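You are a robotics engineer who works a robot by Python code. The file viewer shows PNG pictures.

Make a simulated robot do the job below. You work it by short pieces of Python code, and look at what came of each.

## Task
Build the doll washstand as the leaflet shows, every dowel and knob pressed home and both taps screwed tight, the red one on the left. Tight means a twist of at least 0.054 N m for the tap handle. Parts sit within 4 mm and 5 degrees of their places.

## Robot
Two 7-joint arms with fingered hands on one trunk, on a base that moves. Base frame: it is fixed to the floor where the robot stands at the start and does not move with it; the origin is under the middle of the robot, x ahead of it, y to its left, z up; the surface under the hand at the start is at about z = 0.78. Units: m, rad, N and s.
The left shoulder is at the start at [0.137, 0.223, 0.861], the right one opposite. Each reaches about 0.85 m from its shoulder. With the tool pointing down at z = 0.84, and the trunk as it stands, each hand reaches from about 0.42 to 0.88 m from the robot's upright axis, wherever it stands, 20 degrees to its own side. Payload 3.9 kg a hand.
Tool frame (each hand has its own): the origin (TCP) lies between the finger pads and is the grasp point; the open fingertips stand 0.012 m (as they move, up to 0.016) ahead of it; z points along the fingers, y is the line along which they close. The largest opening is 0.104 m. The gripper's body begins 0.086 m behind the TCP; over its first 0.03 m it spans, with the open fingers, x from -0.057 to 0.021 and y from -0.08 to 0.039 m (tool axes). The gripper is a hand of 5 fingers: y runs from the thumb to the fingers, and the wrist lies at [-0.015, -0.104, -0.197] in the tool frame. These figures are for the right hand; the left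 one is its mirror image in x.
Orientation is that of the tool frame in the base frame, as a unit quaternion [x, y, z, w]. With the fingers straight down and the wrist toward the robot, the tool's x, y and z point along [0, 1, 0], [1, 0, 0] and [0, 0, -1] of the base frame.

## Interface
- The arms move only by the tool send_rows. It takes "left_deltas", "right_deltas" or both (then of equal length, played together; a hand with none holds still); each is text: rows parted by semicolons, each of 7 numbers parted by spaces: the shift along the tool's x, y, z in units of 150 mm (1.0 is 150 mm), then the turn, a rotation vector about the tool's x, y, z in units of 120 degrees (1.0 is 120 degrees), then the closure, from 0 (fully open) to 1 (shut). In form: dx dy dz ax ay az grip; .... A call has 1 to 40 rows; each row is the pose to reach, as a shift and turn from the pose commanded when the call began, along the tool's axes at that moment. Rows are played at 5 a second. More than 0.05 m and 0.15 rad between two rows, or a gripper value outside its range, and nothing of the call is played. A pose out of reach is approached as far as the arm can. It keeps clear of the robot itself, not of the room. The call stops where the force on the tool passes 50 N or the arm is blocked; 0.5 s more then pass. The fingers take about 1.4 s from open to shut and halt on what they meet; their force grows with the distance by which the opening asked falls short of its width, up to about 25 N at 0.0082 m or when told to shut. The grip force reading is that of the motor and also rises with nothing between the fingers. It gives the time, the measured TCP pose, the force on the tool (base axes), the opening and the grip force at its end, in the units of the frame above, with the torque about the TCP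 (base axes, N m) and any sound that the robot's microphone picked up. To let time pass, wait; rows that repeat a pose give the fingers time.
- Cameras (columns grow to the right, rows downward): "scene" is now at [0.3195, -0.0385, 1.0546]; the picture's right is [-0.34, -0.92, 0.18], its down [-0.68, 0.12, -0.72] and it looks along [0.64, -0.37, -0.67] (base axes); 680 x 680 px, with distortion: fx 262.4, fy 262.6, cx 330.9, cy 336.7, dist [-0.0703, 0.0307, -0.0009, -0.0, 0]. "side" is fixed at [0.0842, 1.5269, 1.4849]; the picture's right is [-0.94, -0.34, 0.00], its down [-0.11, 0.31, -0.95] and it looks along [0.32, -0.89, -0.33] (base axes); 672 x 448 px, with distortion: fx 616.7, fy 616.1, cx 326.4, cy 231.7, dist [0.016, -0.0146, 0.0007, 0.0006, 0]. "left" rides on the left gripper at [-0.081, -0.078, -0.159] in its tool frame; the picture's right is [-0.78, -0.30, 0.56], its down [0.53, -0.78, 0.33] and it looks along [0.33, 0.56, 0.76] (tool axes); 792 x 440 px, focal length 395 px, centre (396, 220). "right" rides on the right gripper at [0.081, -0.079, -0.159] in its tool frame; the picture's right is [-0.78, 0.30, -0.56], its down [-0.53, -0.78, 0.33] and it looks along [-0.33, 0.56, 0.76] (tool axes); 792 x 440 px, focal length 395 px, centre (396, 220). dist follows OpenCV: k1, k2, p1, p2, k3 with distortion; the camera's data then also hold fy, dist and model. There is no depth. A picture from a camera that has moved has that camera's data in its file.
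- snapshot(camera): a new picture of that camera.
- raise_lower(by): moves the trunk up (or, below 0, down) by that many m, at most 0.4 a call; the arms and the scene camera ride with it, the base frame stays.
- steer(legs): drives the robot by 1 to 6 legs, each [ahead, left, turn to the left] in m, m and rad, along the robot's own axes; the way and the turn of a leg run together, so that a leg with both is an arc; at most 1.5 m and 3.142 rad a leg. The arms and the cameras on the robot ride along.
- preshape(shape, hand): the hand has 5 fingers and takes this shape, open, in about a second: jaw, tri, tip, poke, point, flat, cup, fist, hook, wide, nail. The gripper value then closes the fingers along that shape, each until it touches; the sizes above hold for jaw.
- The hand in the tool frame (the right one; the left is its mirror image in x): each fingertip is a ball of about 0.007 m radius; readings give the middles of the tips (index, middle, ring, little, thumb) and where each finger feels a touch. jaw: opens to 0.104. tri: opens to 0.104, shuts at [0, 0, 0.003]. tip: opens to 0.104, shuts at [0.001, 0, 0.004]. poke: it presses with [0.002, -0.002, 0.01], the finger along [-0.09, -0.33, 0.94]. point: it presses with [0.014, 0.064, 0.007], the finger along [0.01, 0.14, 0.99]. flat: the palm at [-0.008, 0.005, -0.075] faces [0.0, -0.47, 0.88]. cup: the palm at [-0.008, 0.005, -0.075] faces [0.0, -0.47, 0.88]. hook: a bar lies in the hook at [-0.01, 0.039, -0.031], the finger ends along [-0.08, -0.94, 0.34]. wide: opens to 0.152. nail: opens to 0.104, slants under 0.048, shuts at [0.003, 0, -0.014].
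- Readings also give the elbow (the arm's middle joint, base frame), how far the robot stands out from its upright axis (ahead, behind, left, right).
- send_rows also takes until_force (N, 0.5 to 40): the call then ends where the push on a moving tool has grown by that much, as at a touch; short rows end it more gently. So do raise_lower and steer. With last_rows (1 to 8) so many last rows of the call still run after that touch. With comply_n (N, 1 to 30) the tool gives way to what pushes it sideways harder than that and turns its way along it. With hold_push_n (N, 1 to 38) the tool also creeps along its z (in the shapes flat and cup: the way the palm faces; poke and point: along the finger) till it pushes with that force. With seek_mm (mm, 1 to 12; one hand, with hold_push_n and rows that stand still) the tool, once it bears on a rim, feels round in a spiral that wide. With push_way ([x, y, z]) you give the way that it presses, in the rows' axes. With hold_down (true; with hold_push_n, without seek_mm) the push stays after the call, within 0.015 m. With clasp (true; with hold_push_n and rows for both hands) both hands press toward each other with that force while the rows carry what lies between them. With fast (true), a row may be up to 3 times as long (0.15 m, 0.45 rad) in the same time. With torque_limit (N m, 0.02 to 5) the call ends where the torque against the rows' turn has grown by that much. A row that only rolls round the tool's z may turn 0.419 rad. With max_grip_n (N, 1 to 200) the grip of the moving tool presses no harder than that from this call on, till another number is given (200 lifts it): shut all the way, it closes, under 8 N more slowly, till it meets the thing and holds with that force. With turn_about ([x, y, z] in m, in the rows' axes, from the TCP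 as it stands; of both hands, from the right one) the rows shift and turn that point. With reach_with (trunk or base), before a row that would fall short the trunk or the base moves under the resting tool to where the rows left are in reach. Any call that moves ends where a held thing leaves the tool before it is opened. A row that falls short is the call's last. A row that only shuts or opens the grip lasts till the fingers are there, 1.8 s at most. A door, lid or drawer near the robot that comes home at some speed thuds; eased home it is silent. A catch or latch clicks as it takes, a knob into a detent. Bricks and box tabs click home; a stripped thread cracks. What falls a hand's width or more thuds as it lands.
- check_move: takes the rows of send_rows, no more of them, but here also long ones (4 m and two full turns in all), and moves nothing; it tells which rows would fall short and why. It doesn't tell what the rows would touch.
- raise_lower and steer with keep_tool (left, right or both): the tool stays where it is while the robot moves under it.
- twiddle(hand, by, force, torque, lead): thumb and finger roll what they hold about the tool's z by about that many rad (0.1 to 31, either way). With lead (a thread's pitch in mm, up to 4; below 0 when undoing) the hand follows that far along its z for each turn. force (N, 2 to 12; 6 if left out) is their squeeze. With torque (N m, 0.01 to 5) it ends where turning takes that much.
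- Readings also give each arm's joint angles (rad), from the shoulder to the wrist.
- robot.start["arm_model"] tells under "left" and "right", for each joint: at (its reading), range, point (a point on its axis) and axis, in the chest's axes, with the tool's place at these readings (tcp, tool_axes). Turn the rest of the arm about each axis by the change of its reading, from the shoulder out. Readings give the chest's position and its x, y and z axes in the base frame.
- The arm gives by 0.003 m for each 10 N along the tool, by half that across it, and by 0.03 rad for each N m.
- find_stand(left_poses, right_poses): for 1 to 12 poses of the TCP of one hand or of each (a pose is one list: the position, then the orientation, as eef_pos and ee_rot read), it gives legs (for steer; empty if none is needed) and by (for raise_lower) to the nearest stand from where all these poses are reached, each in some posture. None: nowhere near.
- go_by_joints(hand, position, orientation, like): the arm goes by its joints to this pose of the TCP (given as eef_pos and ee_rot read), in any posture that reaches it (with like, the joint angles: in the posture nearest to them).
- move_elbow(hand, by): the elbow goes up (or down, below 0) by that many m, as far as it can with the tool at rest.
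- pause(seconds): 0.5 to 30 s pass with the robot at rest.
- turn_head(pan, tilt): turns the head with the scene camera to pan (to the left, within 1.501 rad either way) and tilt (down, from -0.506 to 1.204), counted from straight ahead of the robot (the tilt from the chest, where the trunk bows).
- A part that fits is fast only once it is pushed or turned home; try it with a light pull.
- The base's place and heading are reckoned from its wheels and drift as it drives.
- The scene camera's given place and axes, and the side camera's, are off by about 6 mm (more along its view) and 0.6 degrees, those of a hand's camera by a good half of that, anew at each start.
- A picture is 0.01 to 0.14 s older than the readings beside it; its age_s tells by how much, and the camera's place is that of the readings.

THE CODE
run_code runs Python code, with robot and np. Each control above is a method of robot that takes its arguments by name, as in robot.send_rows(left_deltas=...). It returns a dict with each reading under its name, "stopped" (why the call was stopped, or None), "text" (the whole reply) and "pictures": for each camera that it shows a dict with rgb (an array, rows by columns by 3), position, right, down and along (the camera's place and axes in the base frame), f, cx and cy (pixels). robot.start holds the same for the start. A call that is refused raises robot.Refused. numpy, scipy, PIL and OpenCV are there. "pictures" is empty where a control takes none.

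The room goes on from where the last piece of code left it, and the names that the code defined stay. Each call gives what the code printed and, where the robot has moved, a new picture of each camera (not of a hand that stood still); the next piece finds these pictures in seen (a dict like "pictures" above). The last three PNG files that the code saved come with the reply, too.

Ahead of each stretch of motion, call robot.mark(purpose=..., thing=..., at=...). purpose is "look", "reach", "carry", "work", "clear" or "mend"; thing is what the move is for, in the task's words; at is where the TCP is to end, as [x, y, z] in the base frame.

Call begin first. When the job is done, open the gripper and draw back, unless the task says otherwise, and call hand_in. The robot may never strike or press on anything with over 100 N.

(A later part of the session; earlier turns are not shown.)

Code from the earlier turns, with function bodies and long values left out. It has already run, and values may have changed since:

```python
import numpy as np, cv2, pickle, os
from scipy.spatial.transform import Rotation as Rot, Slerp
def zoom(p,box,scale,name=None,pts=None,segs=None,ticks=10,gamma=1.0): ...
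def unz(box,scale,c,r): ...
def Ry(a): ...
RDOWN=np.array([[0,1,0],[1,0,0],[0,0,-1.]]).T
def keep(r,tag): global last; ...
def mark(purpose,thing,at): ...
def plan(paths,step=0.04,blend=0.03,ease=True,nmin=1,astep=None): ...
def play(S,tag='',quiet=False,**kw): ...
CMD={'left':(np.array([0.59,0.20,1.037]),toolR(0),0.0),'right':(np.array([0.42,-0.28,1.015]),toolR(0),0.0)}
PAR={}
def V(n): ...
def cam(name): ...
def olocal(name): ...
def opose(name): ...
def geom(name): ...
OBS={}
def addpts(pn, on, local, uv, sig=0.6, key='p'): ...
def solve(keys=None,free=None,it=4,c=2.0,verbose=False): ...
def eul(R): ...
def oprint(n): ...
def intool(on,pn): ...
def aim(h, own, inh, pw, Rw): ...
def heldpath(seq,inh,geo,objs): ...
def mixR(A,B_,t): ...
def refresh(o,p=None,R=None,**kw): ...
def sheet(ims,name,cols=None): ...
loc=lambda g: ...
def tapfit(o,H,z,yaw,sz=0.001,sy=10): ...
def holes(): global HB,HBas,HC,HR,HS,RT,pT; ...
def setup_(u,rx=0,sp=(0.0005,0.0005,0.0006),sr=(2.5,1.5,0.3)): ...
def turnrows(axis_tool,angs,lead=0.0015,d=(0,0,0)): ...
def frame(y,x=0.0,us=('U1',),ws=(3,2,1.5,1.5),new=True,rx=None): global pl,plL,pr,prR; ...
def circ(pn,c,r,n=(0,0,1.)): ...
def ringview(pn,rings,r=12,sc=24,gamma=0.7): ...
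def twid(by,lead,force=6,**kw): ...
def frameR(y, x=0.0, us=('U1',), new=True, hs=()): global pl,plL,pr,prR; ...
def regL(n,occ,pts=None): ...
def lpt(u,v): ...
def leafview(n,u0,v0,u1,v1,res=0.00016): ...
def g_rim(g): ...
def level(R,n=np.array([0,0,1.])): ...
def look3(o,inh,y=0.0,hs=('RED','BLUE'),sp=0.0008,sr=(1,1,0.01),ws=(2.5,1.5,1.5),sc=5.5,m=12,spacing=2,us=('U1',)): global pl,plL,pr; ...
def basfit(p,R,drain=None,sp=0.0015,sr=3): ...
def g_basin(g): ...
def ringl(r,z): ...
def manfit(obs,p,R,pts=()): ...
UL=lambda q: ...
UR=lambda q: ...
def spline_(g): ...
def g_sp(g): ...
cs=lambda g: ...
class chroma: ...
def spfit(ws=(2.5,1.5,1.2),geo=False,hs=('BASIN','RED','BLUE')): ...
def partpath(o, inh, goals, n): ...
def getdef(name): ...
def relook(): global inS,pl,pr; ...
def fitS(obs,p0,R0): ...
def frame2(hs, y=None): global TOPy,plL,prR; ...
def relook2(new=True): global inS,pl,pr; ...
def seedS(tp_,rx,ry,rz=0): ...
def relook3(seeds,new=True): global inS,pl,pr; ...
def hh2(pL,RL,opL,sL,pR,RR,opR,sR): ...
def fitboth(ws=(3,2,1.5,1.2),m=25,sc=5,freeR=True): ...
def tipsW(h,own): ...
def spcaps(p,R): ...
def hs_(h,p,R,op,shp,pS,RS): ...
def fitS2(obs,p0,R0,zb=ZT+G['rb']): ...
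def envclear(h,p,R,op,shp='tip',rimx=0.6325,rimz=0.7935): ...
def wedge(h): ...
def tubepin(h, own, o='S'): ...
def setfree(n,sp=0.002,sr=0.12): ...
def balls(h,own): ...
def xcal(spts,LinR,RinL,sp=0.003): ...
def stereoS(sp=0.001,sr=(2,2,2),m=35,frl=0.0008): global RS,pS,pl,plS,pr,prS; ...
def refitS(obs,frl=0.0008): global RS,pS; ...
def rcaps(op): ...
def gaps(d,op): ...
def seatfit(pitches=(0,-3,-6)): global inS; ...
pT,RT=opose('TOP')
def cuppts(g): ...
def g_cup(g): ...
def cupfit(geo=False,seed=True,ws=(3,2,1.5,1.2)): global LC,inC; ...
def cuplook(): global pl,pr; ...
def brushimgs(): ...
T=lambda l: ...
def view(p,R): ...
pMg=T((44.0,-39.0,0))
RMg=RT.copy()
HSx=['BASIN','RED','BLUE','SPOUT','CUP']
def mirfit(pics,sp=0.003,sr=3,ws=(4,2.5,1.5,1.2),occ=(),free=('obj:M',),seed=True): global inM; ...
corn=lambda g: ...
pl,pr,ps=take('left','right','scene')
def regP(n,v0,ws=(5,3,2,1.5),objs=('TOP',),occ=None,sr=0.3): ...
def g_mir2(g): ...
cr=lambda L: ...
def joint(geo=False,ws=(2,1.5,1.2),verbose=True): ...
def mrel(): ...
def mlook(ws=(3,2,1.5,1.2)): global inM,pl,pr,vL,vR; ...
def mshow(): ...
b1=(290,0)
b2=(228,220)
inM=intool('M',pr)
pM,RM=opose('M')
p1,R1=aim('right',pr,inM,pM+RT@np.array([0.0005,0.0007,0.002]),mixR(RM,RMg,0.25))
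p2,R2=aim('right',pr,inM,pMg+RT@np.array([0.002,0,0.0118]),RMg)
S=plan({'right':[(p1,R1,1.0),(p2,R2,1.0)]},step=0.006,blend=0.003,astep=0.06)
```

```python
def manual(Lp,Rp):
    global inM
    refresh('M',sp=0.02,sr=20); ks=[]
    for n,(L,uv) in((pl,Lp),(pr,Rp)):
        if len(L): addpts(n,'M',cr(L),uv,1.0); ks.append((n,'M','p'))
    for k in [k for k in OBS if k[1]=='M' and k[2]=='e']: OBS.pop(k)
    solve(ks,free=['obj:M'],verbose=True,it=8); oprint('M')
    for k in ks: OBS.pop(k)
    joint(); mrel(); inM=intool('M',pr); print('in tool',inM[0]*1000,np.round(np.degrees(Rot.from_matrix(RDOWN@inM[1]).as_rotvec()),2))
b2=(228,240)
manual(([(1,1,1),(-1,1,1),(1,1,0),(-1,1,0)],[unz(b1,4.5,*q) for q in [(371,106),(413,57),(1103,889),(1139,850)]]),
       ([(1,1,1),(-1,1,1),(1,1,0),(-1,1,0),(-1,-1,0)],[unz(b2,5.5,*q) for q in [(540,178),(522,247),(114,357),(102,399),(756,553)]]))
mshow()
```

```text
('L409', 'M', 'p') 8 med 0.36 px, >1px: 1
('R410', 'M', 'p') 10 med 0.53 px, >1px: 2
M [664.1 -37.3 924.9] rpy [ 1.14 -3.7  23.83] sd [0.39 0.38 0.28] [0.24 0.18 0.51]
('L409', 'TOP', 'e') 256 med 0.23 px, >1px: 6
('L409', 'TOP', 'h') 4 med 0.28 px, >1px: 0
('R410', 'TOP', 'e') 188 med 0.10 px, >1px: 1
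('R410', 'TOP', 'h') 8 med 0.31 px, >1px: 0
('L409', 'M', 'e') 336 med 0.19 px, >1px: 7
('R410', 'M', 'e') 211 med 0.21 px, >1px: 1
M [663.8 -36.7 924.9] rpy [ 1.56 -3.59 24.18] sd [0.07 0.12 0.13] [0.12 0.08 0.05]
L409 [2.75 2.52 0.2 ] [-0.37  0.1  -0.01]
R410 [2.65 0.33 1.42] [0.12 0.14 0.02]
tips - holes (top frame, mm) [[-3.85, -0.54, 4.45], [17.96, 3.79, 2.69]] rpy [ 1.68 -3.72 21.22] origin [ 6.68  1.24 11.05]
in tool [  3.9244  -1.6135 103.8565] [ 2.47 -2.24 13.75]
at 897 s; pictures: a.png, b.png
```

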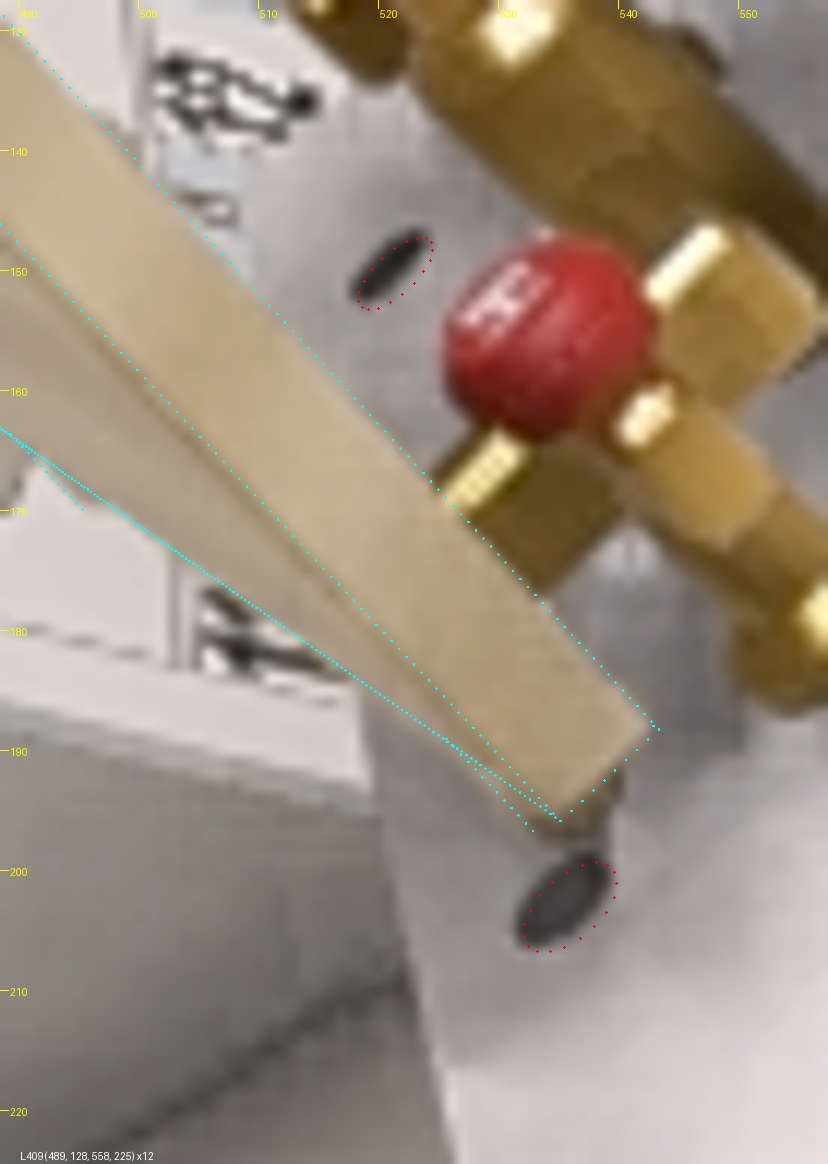

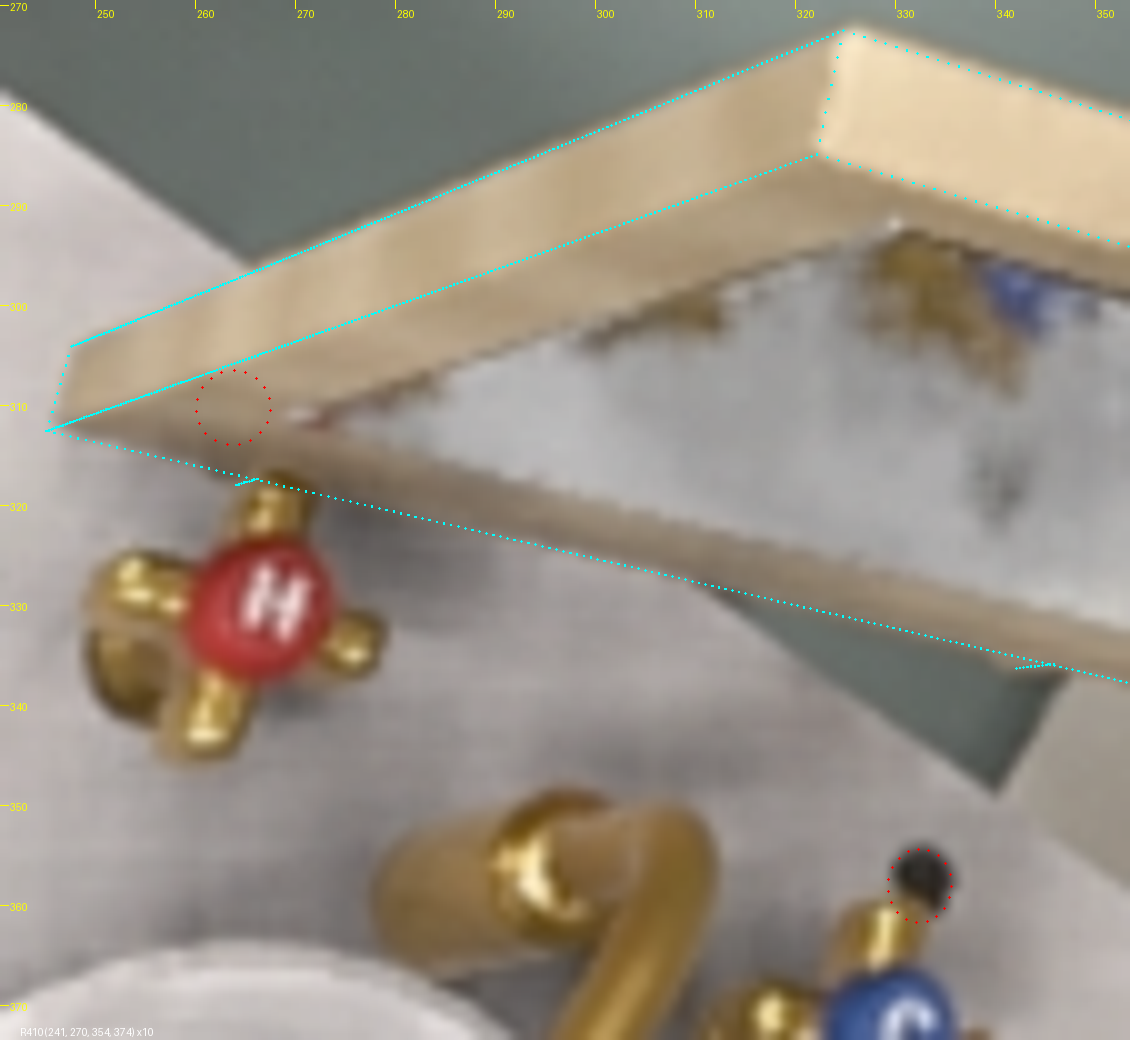

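```python
pM,RM=opose('M')
p1,R1=aim('right',pr,inM,pM+RT@np.array([0.0003,-0.0003,0.001]),mixR(RM,RMg,0.25))
p2,R2=aim('right',pr,inM,pMg+RT@np.array([0.0045,0,0.0118]),RMg@Ry(-1.5))
S=plan({'right':[(p1,R1,1.0),(p2,R2,1.0)]},step=0.006,blend=0.003,astep=0.07)
print(len(S['right']),p2,eul(R2)); print(heldpath(S['right'],inM,'mir2',HSx+['TOP']))
mark('mend','mirror',p2)
r=play(S,'mirsquare2')
print(last['right_fingertips'])
mlook(); mshow()
```

```text
8 [ 0.662  -0.038   1.0276] [-179.41    2.65   79.25]
[(0.1, 'RED', 0), (1.4, 'RED', 1), (2.2, 'TOP', 3), (2.2, 'TOP', 4)]
t=899.1 stopped=None
  right [ 0.6619 -0.0387  1.0292] yaw -10.76 z [-0.0173 -0.0428 -0.9989] F [-0.1 -0.9  0.1] M [ 0.02 -0.01 -0.03] open 0.0 gf 6.7 
     q [1.794, 0.141, -1.114, 1.166, 0.829, -1.761, 0.981] elb [ 0.396 -0.246  1.098]
  | right_touch: [[0.0077, -0.004, 0.0032], [-0.01, 0.0013, 0.0032], -, -, [-0.0007, -0.0068, 0.0028]]
  | right joints allow a turn about the tool's z of: [0.873, -1.571]
  meas-cmd right [-0.1 -0.7  1.6] [ 0.04 -0.08  0.02]
[[0.0075, 0.0013, 0.0041], [-0.0087, 0.0063, 0.0037], [-0.0252, -0.005, -0.0657], [-0.0367, -0.0054, -0.0707], [-0.0014, -0.0126, 0.0032]]
('L411', 'TOP', 'e') 246 med 0.25 px, >1px: 5
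('L411', 'TOP', 'h') 4 med 0.28 px, >1px: 0
('R412', 'TOP', 'e') 105 med 0.15 px, >1px: 1
('R412', 'TOP', 'h') 6 med 0.21 px, >1px: 0
('L411', 'M', 'e') 194 med 0.51 px, >1px: 27
('R412', 'M', 'e') 210 med 0.21 px, >1px: 7
M [661.9 -42.4 928.1] rpy [-2.81 -1.36  2.07] sd [0.09 0.19 0.19] [0.15 0.1  0.07]
L411 [2.74 2.72 0.24] [-0.31  0.17  0.01]
R412 [2.83 1.35 0.84] [0.1  0.04 0.17]
tips - holes (top frame, mm) [[5.11, -4.9, 5.31], [4.1, -4.63, 8.07]] rpy [-2.64 -1.43 -0.89] origin [ 4.42 -4.41 14.18]
in tool [ -1.094   -0.5002 101.4418] [-0.18 -2.52 12.59]
at 899 s; pictures: scene, right, side, a.png, b.png
```

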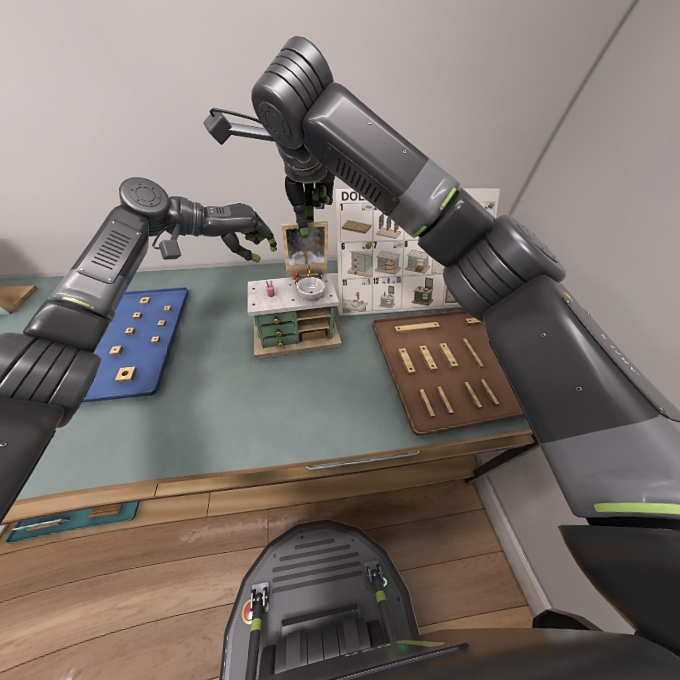

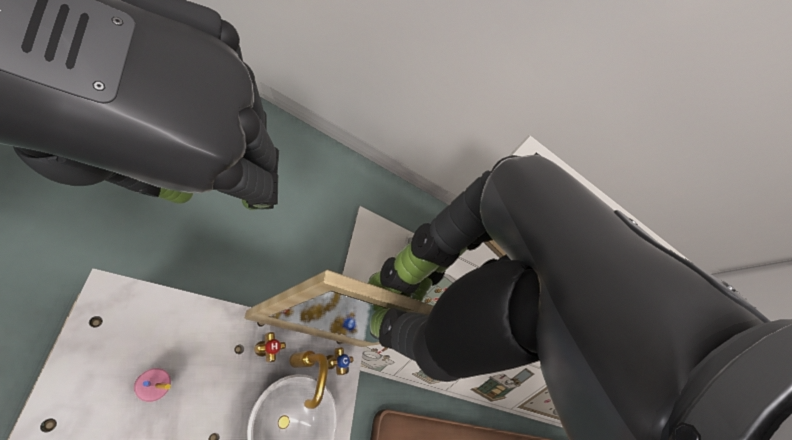

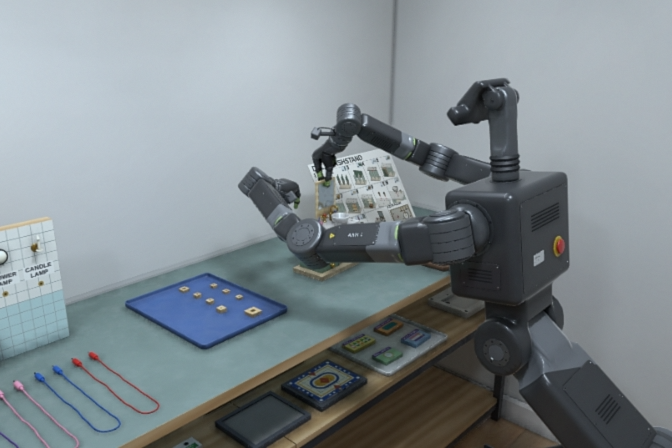

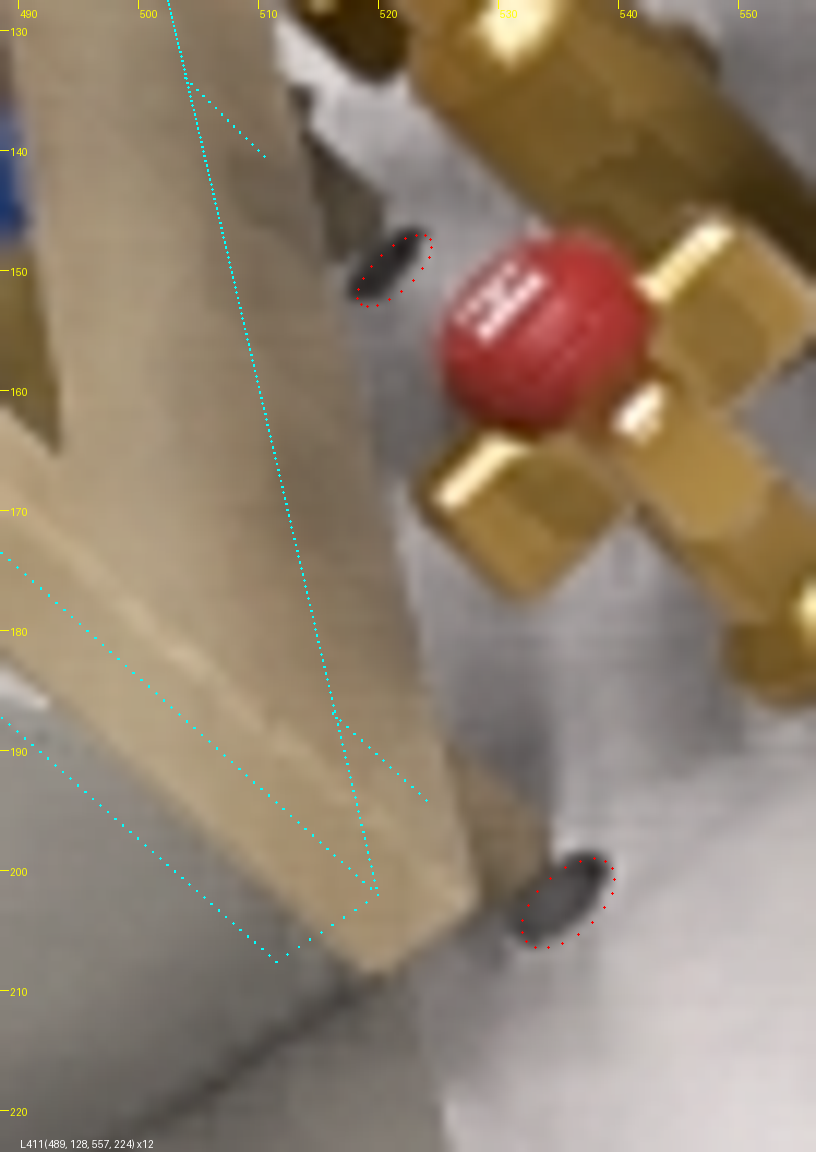

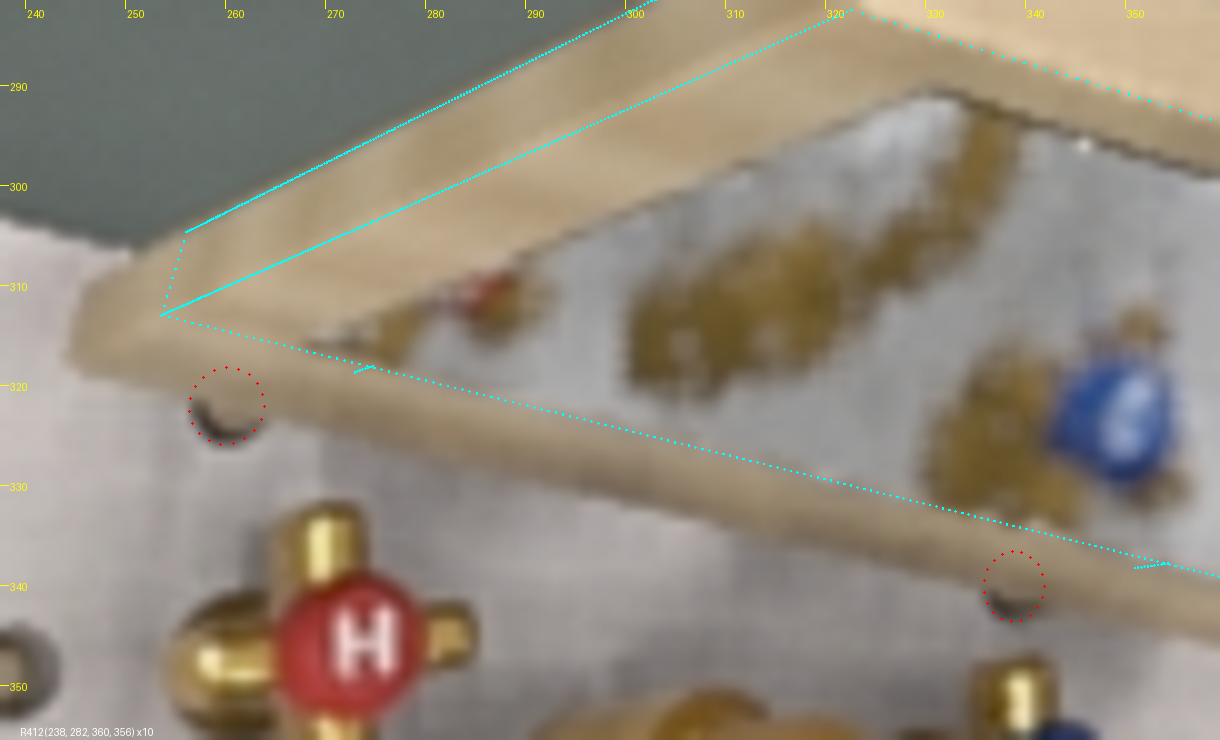

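```python
zoom(cam(pr),(228,240,448,385),5.5).save('b.png'); zoom(cam(pl),(290,0,570,240),4.5,ticks=20).save('a.png')
```

```text
at 899 s; pictures: b.png, a.png
```

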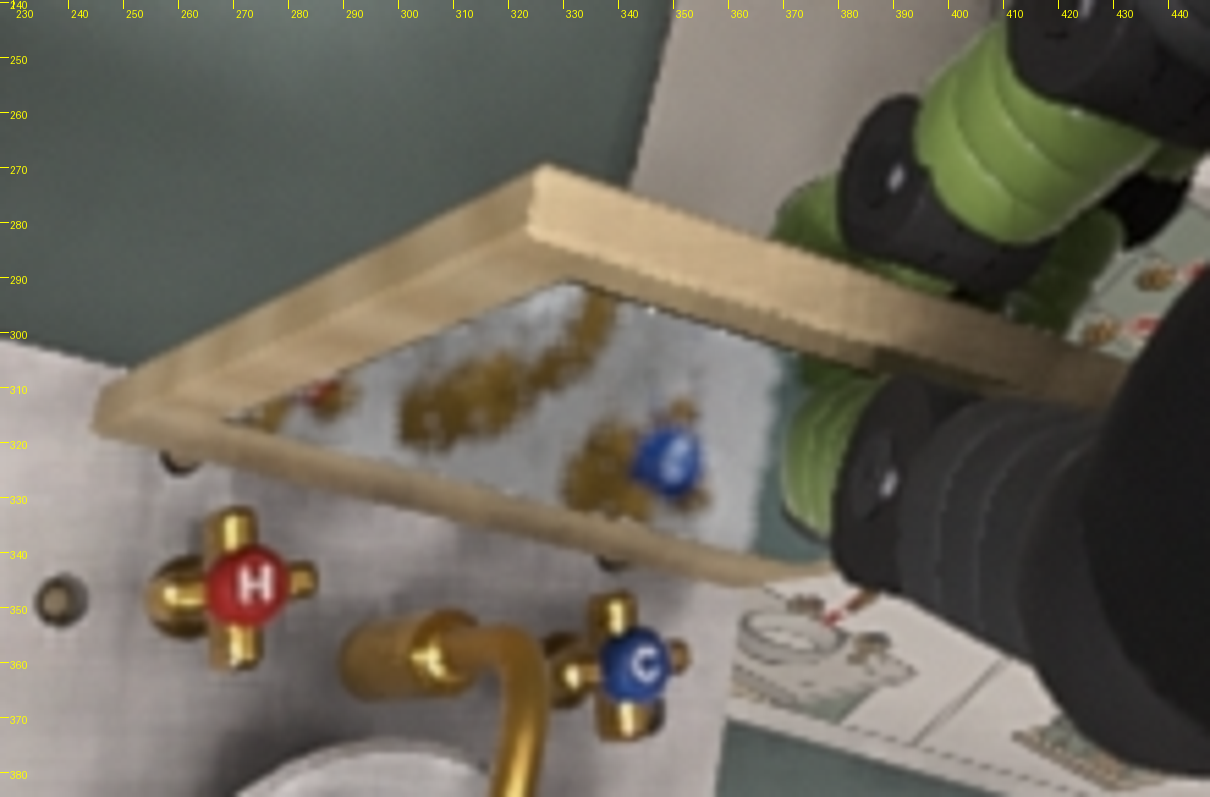

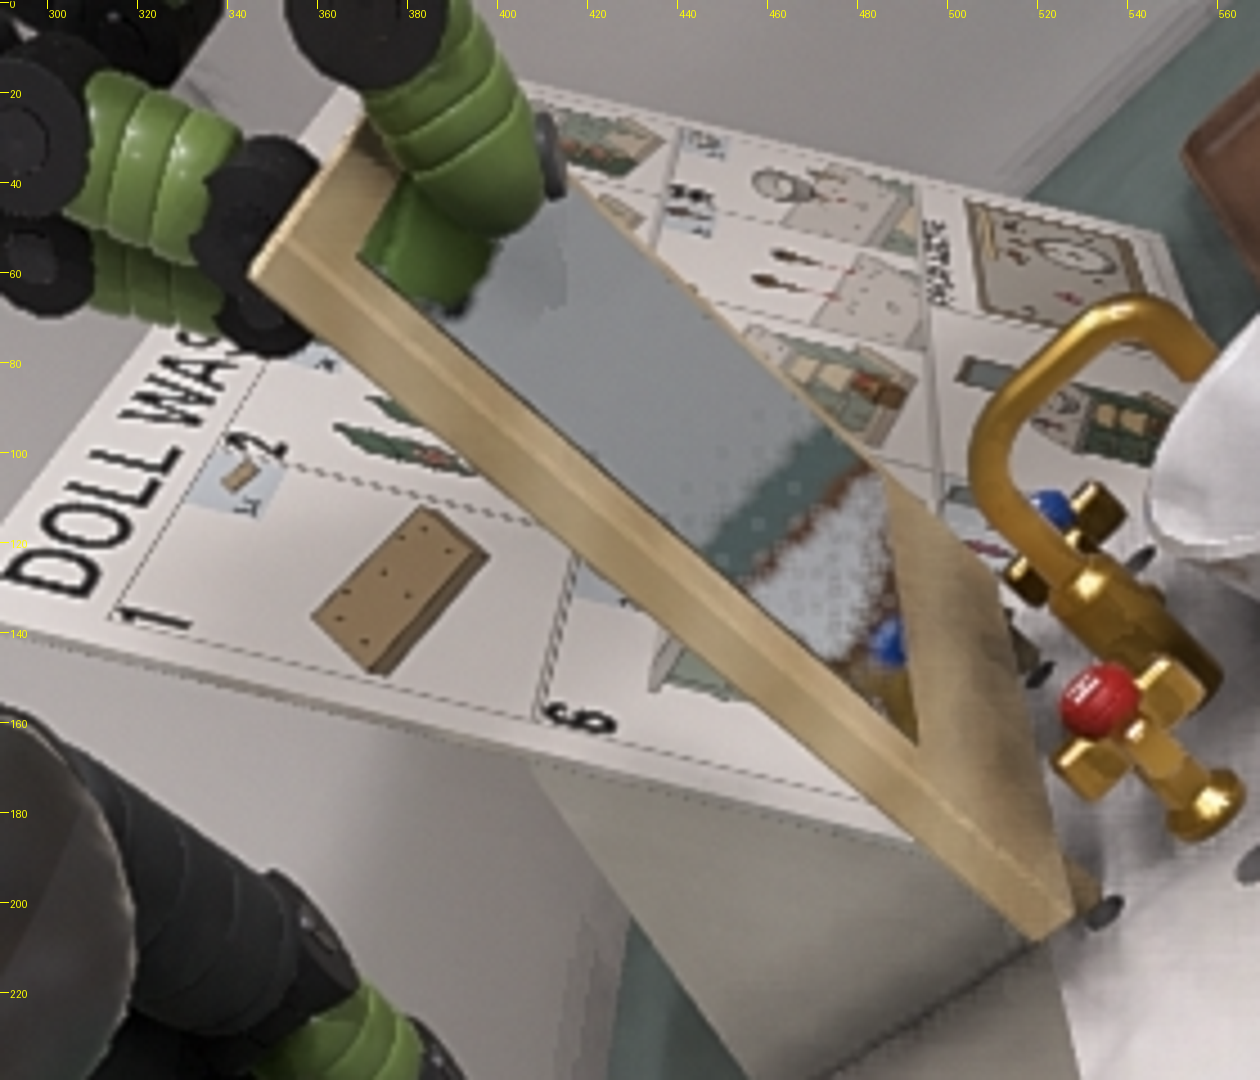

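```python
manual(([(1,1,1),(-1,1,1),(1,1,0),(-1,1,0),(-1,-1,0)],[unz(b1,4.5,*q) for q in [(246,274),(276,233),(1035,944),(1076,915),(996,574)]]),
       ([(1,1,1),(-1,1,1),(1,1,0),(-1,1,0),(-1,-1,0)],[unz(b2,5.5,*q) for q in [(541,163),(526,232),(102,390),(91,431),(745,586)]]))
mshow()
```

```text
('L411', 'M', 'p') 10 med 0.32 px, >1px: 0
('R412', 'M', 'p') 10 med 0.25 px, >1px: 1
M [657.5 -37.8 926. ] rpy [-0.3   1.23  2.45] sd [0.29 0.34 0.27] [0.19 0.19 0.37]
('L411', 'TOP', 'e') 241 med 0.24 px, >1px: 4
('L411', 'TOP', 'h') 4 med 0.18 px, >1px: 0
('R412', 'TOP', 'e') 105 med 0.14 px, >1px: 0
('R412', 'TOP', 'h') 6 med 0.26 px, >1px: 0
('L411', 'M', 'e') 359 med 0.34 px, >1px: 24
('R412', 'M', 'e') 213 med 0.25 px, >1px: 21
M [657.2 -37.5 926.2] rpy [-0.3   1.4   2.07] sd [0.06 0.13 0.14] [0.11 0.09 0.05]
L411 [2.56 2.84 0.49] [-0.37  0.03  0.07]
R412 [3.48 1.43 0.66] [0.05 0.36 0.12]
tips - holes (top frame, mm) [[0.3, 0.61, 4.78], [-0.62, 0.82, 4.93]] rpy [-0.14  1.33 -0.88] origin [ 0.02  0.73 12.35]
in tool [  2.9274  -6.0607 103.0166] [ 2.07  0.2  12.75]
at 899 s; pictures: a.png, b.png
```

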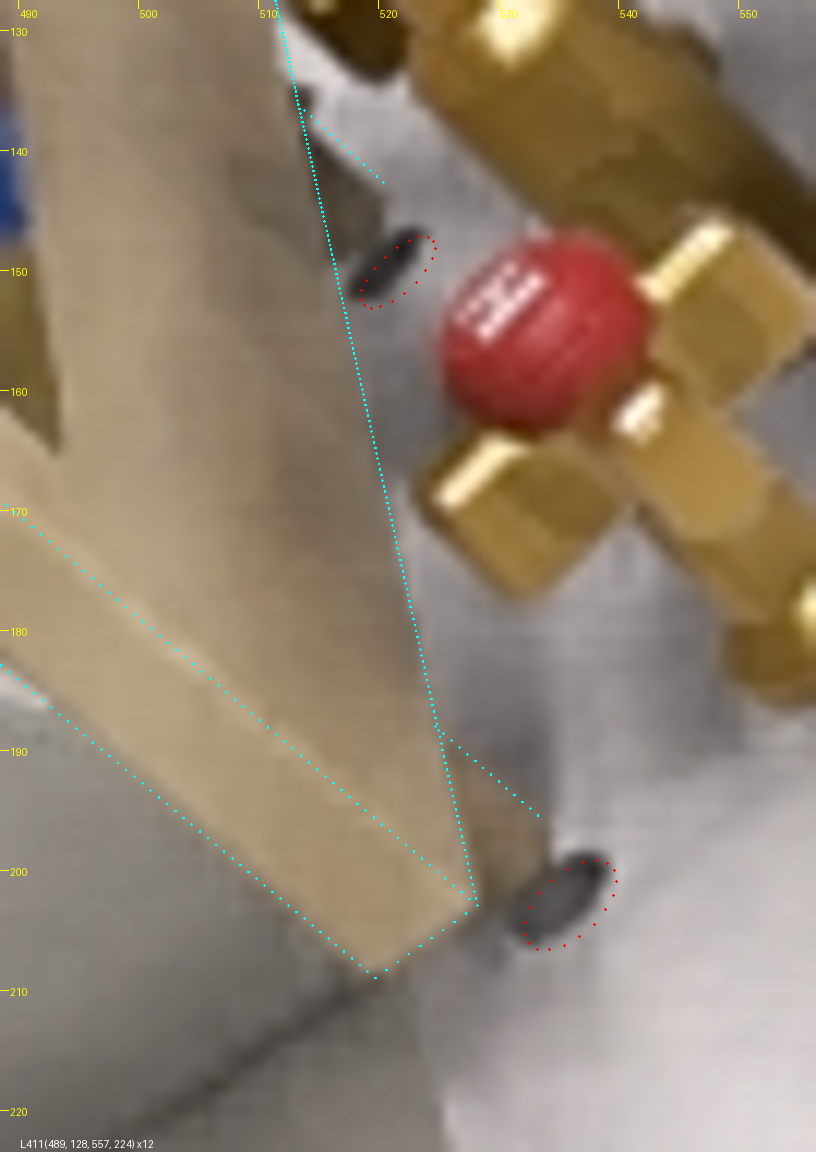

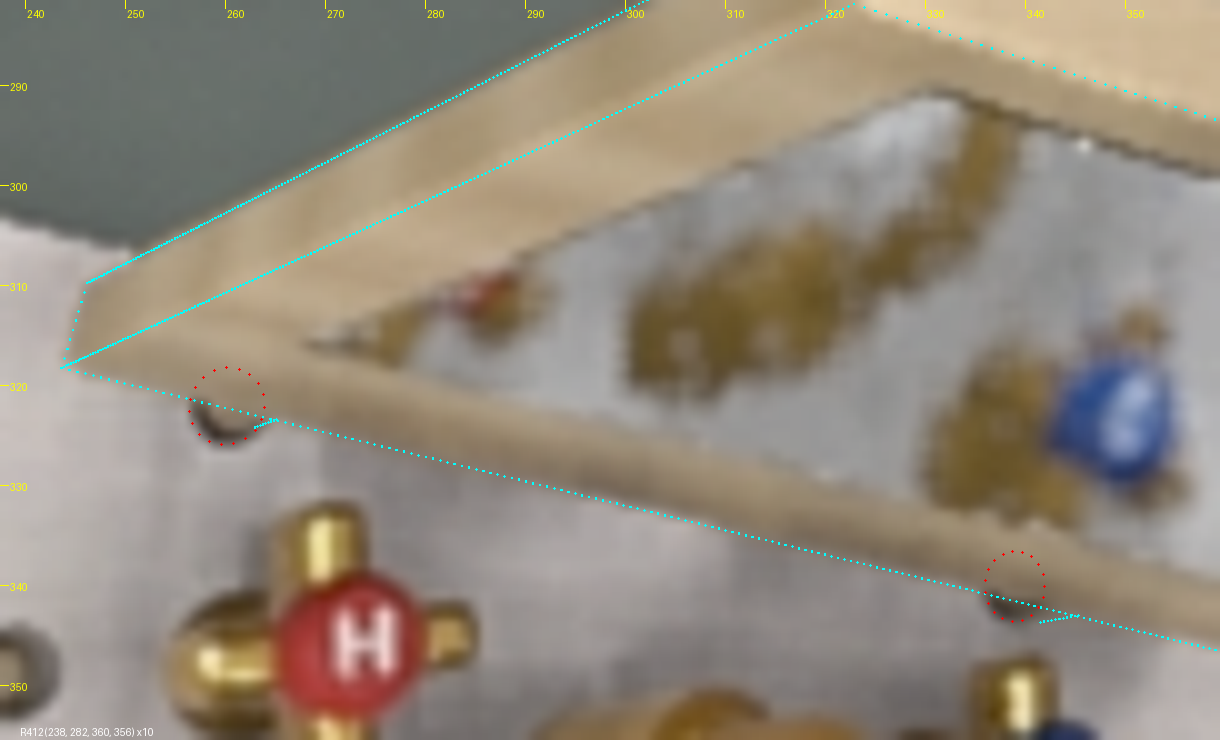

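```python
V('geo:mir2')[4]=0.008
p2,R2=aim('right',pr,inM,pMg+RT@np.array([-0.0002,0,0.0094]),RMg@Ry(0.5))
p0,R0,_=CMD['right']; print((p2-p0)*1000)
S={'right':[(p0+(p2-p0)*t,mixR(R0,R2,t),1.0) for t in(0.5,1.0)]}
mark('carry','mirror',p2)
r=play(S,'miralign',until_force=2.5)
print(last['right_fingertips'])
mlook(ws=(2.5,2,1.5,1.2)); mshow()
```

```text
[-1.6715 -0.9646 -2.8533]
t=899.8 stopped=None
  right [ 0.6591 -0.0412  1.0264] yaw -10.08 z [-0.0005 -0.0384 -0.9993] F [-0.3  0.8  0.4] M [ 0.   -0.01  0.01] open 0.0 gf 7.0 
     q [1.78, 0.162, -1.112, 1.21, 0.824, -1.754, 0.99] elb [ 0.393 -0.251  1.091]
  | right_touch: [[0.0068, -0.0025, 0.0044], [-0.0103, 0.0009, 0.0049], -, -, [-0.0006, -0.0076, 0.0034]]
  | right joints allow a turn about the tool's z of: [1.047, -1.571]
  meas-cmd right [-1.2 -2.2  1.6] [ 0.13 -0.2  -0.17]
[[0.0075, 0.0013, 0.0041], [-0.0087, 0.0063, 0.0037], [-0.0252, -0.005, -0.0657], [-0.0367, -0.0054, -0.0707], [-0.0014, -0.0126, 0.0032]]
('L413', 'TOP', 'e') 237 med 0.22 px, >1px: 1
('L413', 'TOP', 'h') 4 med 0.22 px, >1px: 0
('R414', 'TOP', 'e') 106 med 0.06 px, >1px: 0
('R414', 'TOP', 'h') 6 med 0.22 px, >1px: 0
('L413', 'M', 'e') 339 med 0.47 px, >1px: 30
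('R414', 'M', 'e') 219 med 0.21 px, >1px: 7
M [657.1 -39.2 923.8] rpy [-0.3   0.49  2.83] sd [0.06 0.14 0.18] [0.13 0.09 0.05]
L413 [2.58 2.86 0.46] [-0.38  0.04  0.06]
R414 [3.52 1.66 0.46] [-0.05  0.39 -0.1 ]
tips - holes (top frame, mm) [[-0.1, -1.05, 1.82], [-0.23, -0.85, 1.96]] rpy [-0.13  0.41 -0.13] origin [-0.11 -0.94  9.89]
in tool [  2.7848  -5.7861 103.0365] [ 2.01  0.14 12.95]
at 900 s; pictures: scene, side, a.png, b.png
```

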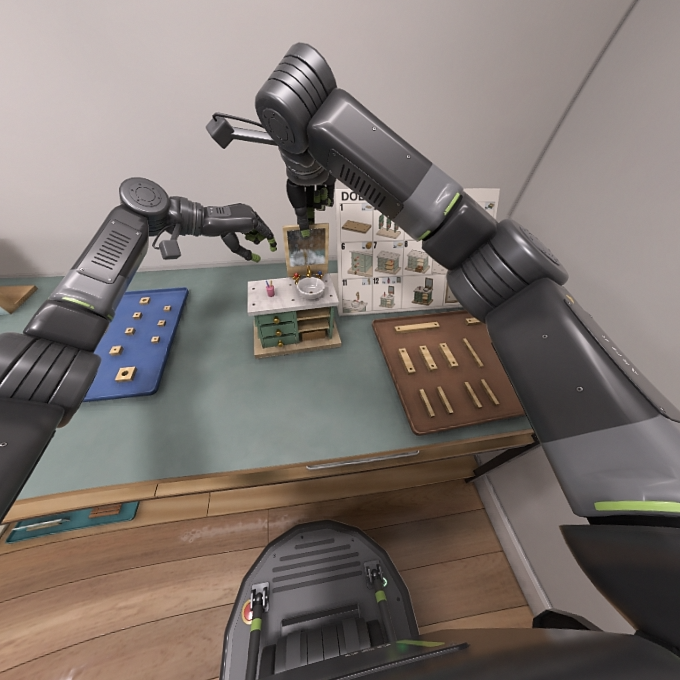

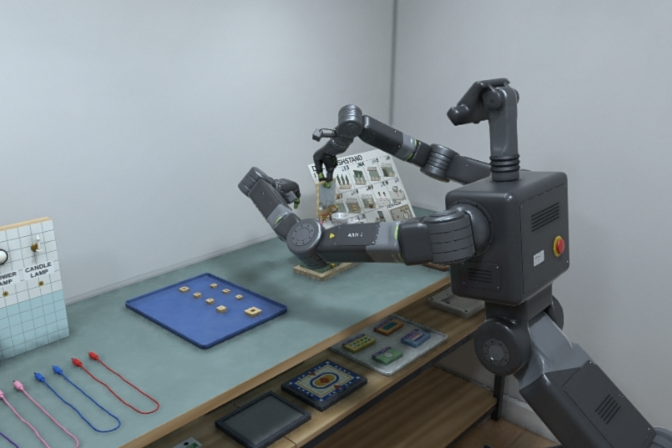

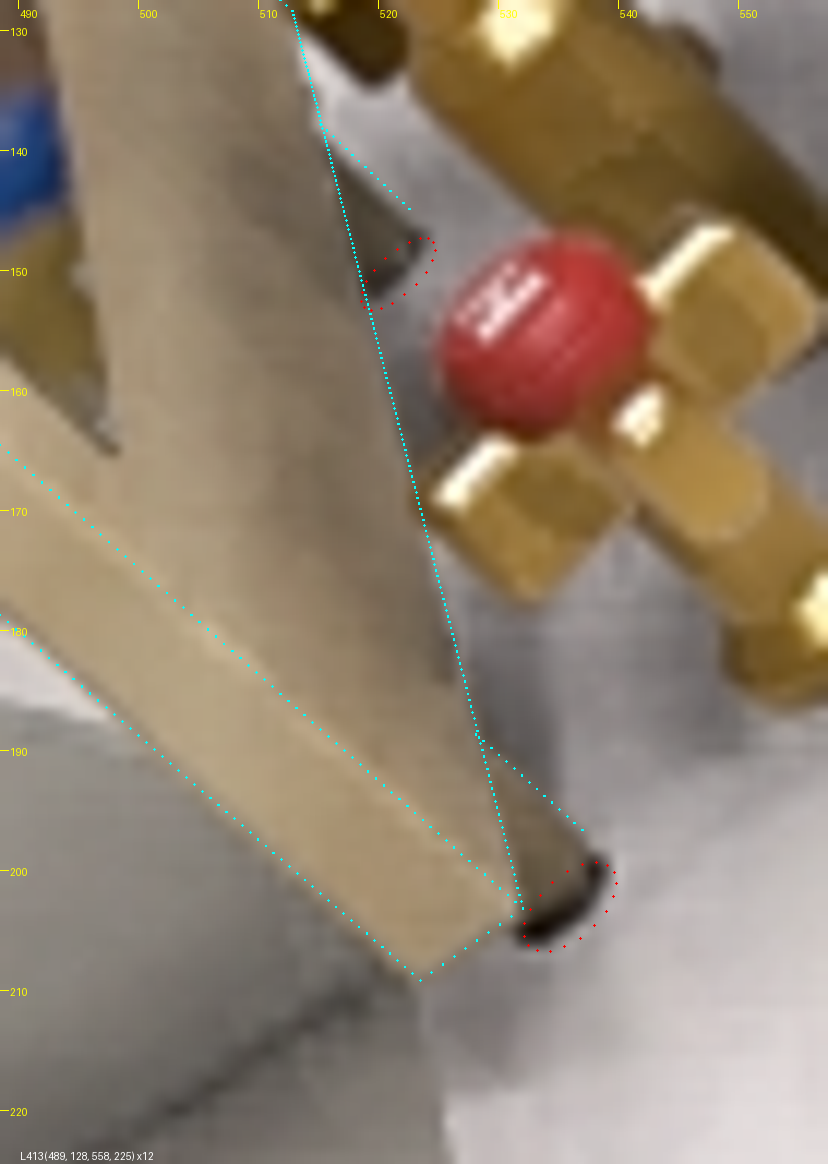

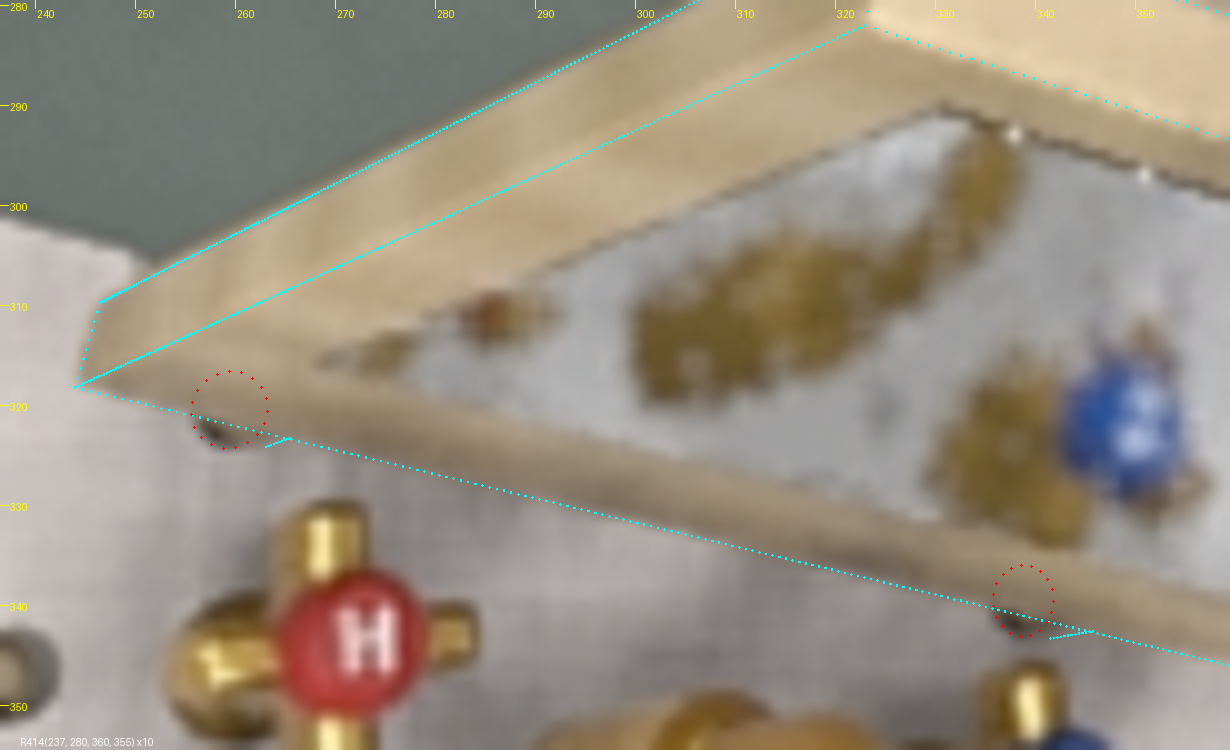

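```python
p0,R0,_=CMD['right']; d=RT@np.array([0,0.0009,0])
S={'right':[(p0+d,R0,1.0)]+[(p0+d-[0,0,z],R0,1.0) for z in(0.001,0.002,0.003,0.004,0.005)]}
mark('carry','mirror',S['right'][-1][0])
r=play(S,'mirin',until_force=2.5)
print(last['right_fingertips'])
mlook(ws=(2.5,2,1.5,1.2)); mshow()
```

```text
t=901.6 stopped=stopped in row 6 (right hand): the force on the tool changed by as much as was asked; the commanded pose now lies on the row's line, as far along as the tool got
  right [ 0.6585 -0.0381  1.0239] yaw -10.08 z [-0.0005 -0.0384 -0.9993] F [ 0.  -0.9  0.9] M [0.01 0.02 0.02] open 0.0 gf 6.8 
     q [1.775, 0.161, -1.112, 1.21, 0.82, -1.754, 0.993] elb [ 0.396 -0.25   1.092]
  | right_touch: [[0.008, -0.0019, 0.0042], [-0.0103, 0.0011, 0.0047], -, -, [-0.0008, -0.007, 0.0029]]
  | right joints allow a turn about the tool's z of: [1.047, -1.571]
  | stopped in row 6 (right hand): the force on the tool changed by as much as was asked; the commanded pose now lies on the row's line, as far along as the tool got
  meas-cmd right [0. 0. 0.] [0. 0. 0.]
[[0.0075, 0.0013, 0.0041], [-0.0085, 0.0065, 0.004], [-0.0252, -0.005, -0.0657], [-0.0367, -0.0054, -0.0707], [-0.0014, -0.0126, 0.0032]]
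('L415', 'TOP', 'e') 237 med 0.22 px, >1px: 1
('L415', 'TOP', 'h') 4 med 0.28 px, >1px: 1
('R416', 'TOP', 'e') 106 med 0.09 px, >1px: 0
('R416', 'TOP', 'h') 6 med 0.28 px, >1px: 0
('L415', 'M', 'e') 332 med 0.53 px, >1px: 28
('R416', 'M', 'e') 212 med 0.14 px, >1px: 9
M [657.1 -38.1 921.5] rpy [-0.64  0.38  2.95] sd [0.07 0.16 0.21] [0.13 0.09 0.05]
L415 [2.61 2.83 0.4 ] [-0.41 -0.02  0.07]
R416 [4.07 0.94 0.19] [-0.1   0.46  0.01]
tips - holes (top frame, mm) [[-0.18, -0.03, -0.67], [-0.18, 0.17, -0.17]] rpy [-0.48  0.31 -0.  ] origin [-0.14  0.14  7.57]
in tool [  2.3249  -5.3713 102.8046] [ 1.69 -0.04 13.04]
at 902 s; pictures: scene, side, a.png, b.png
```

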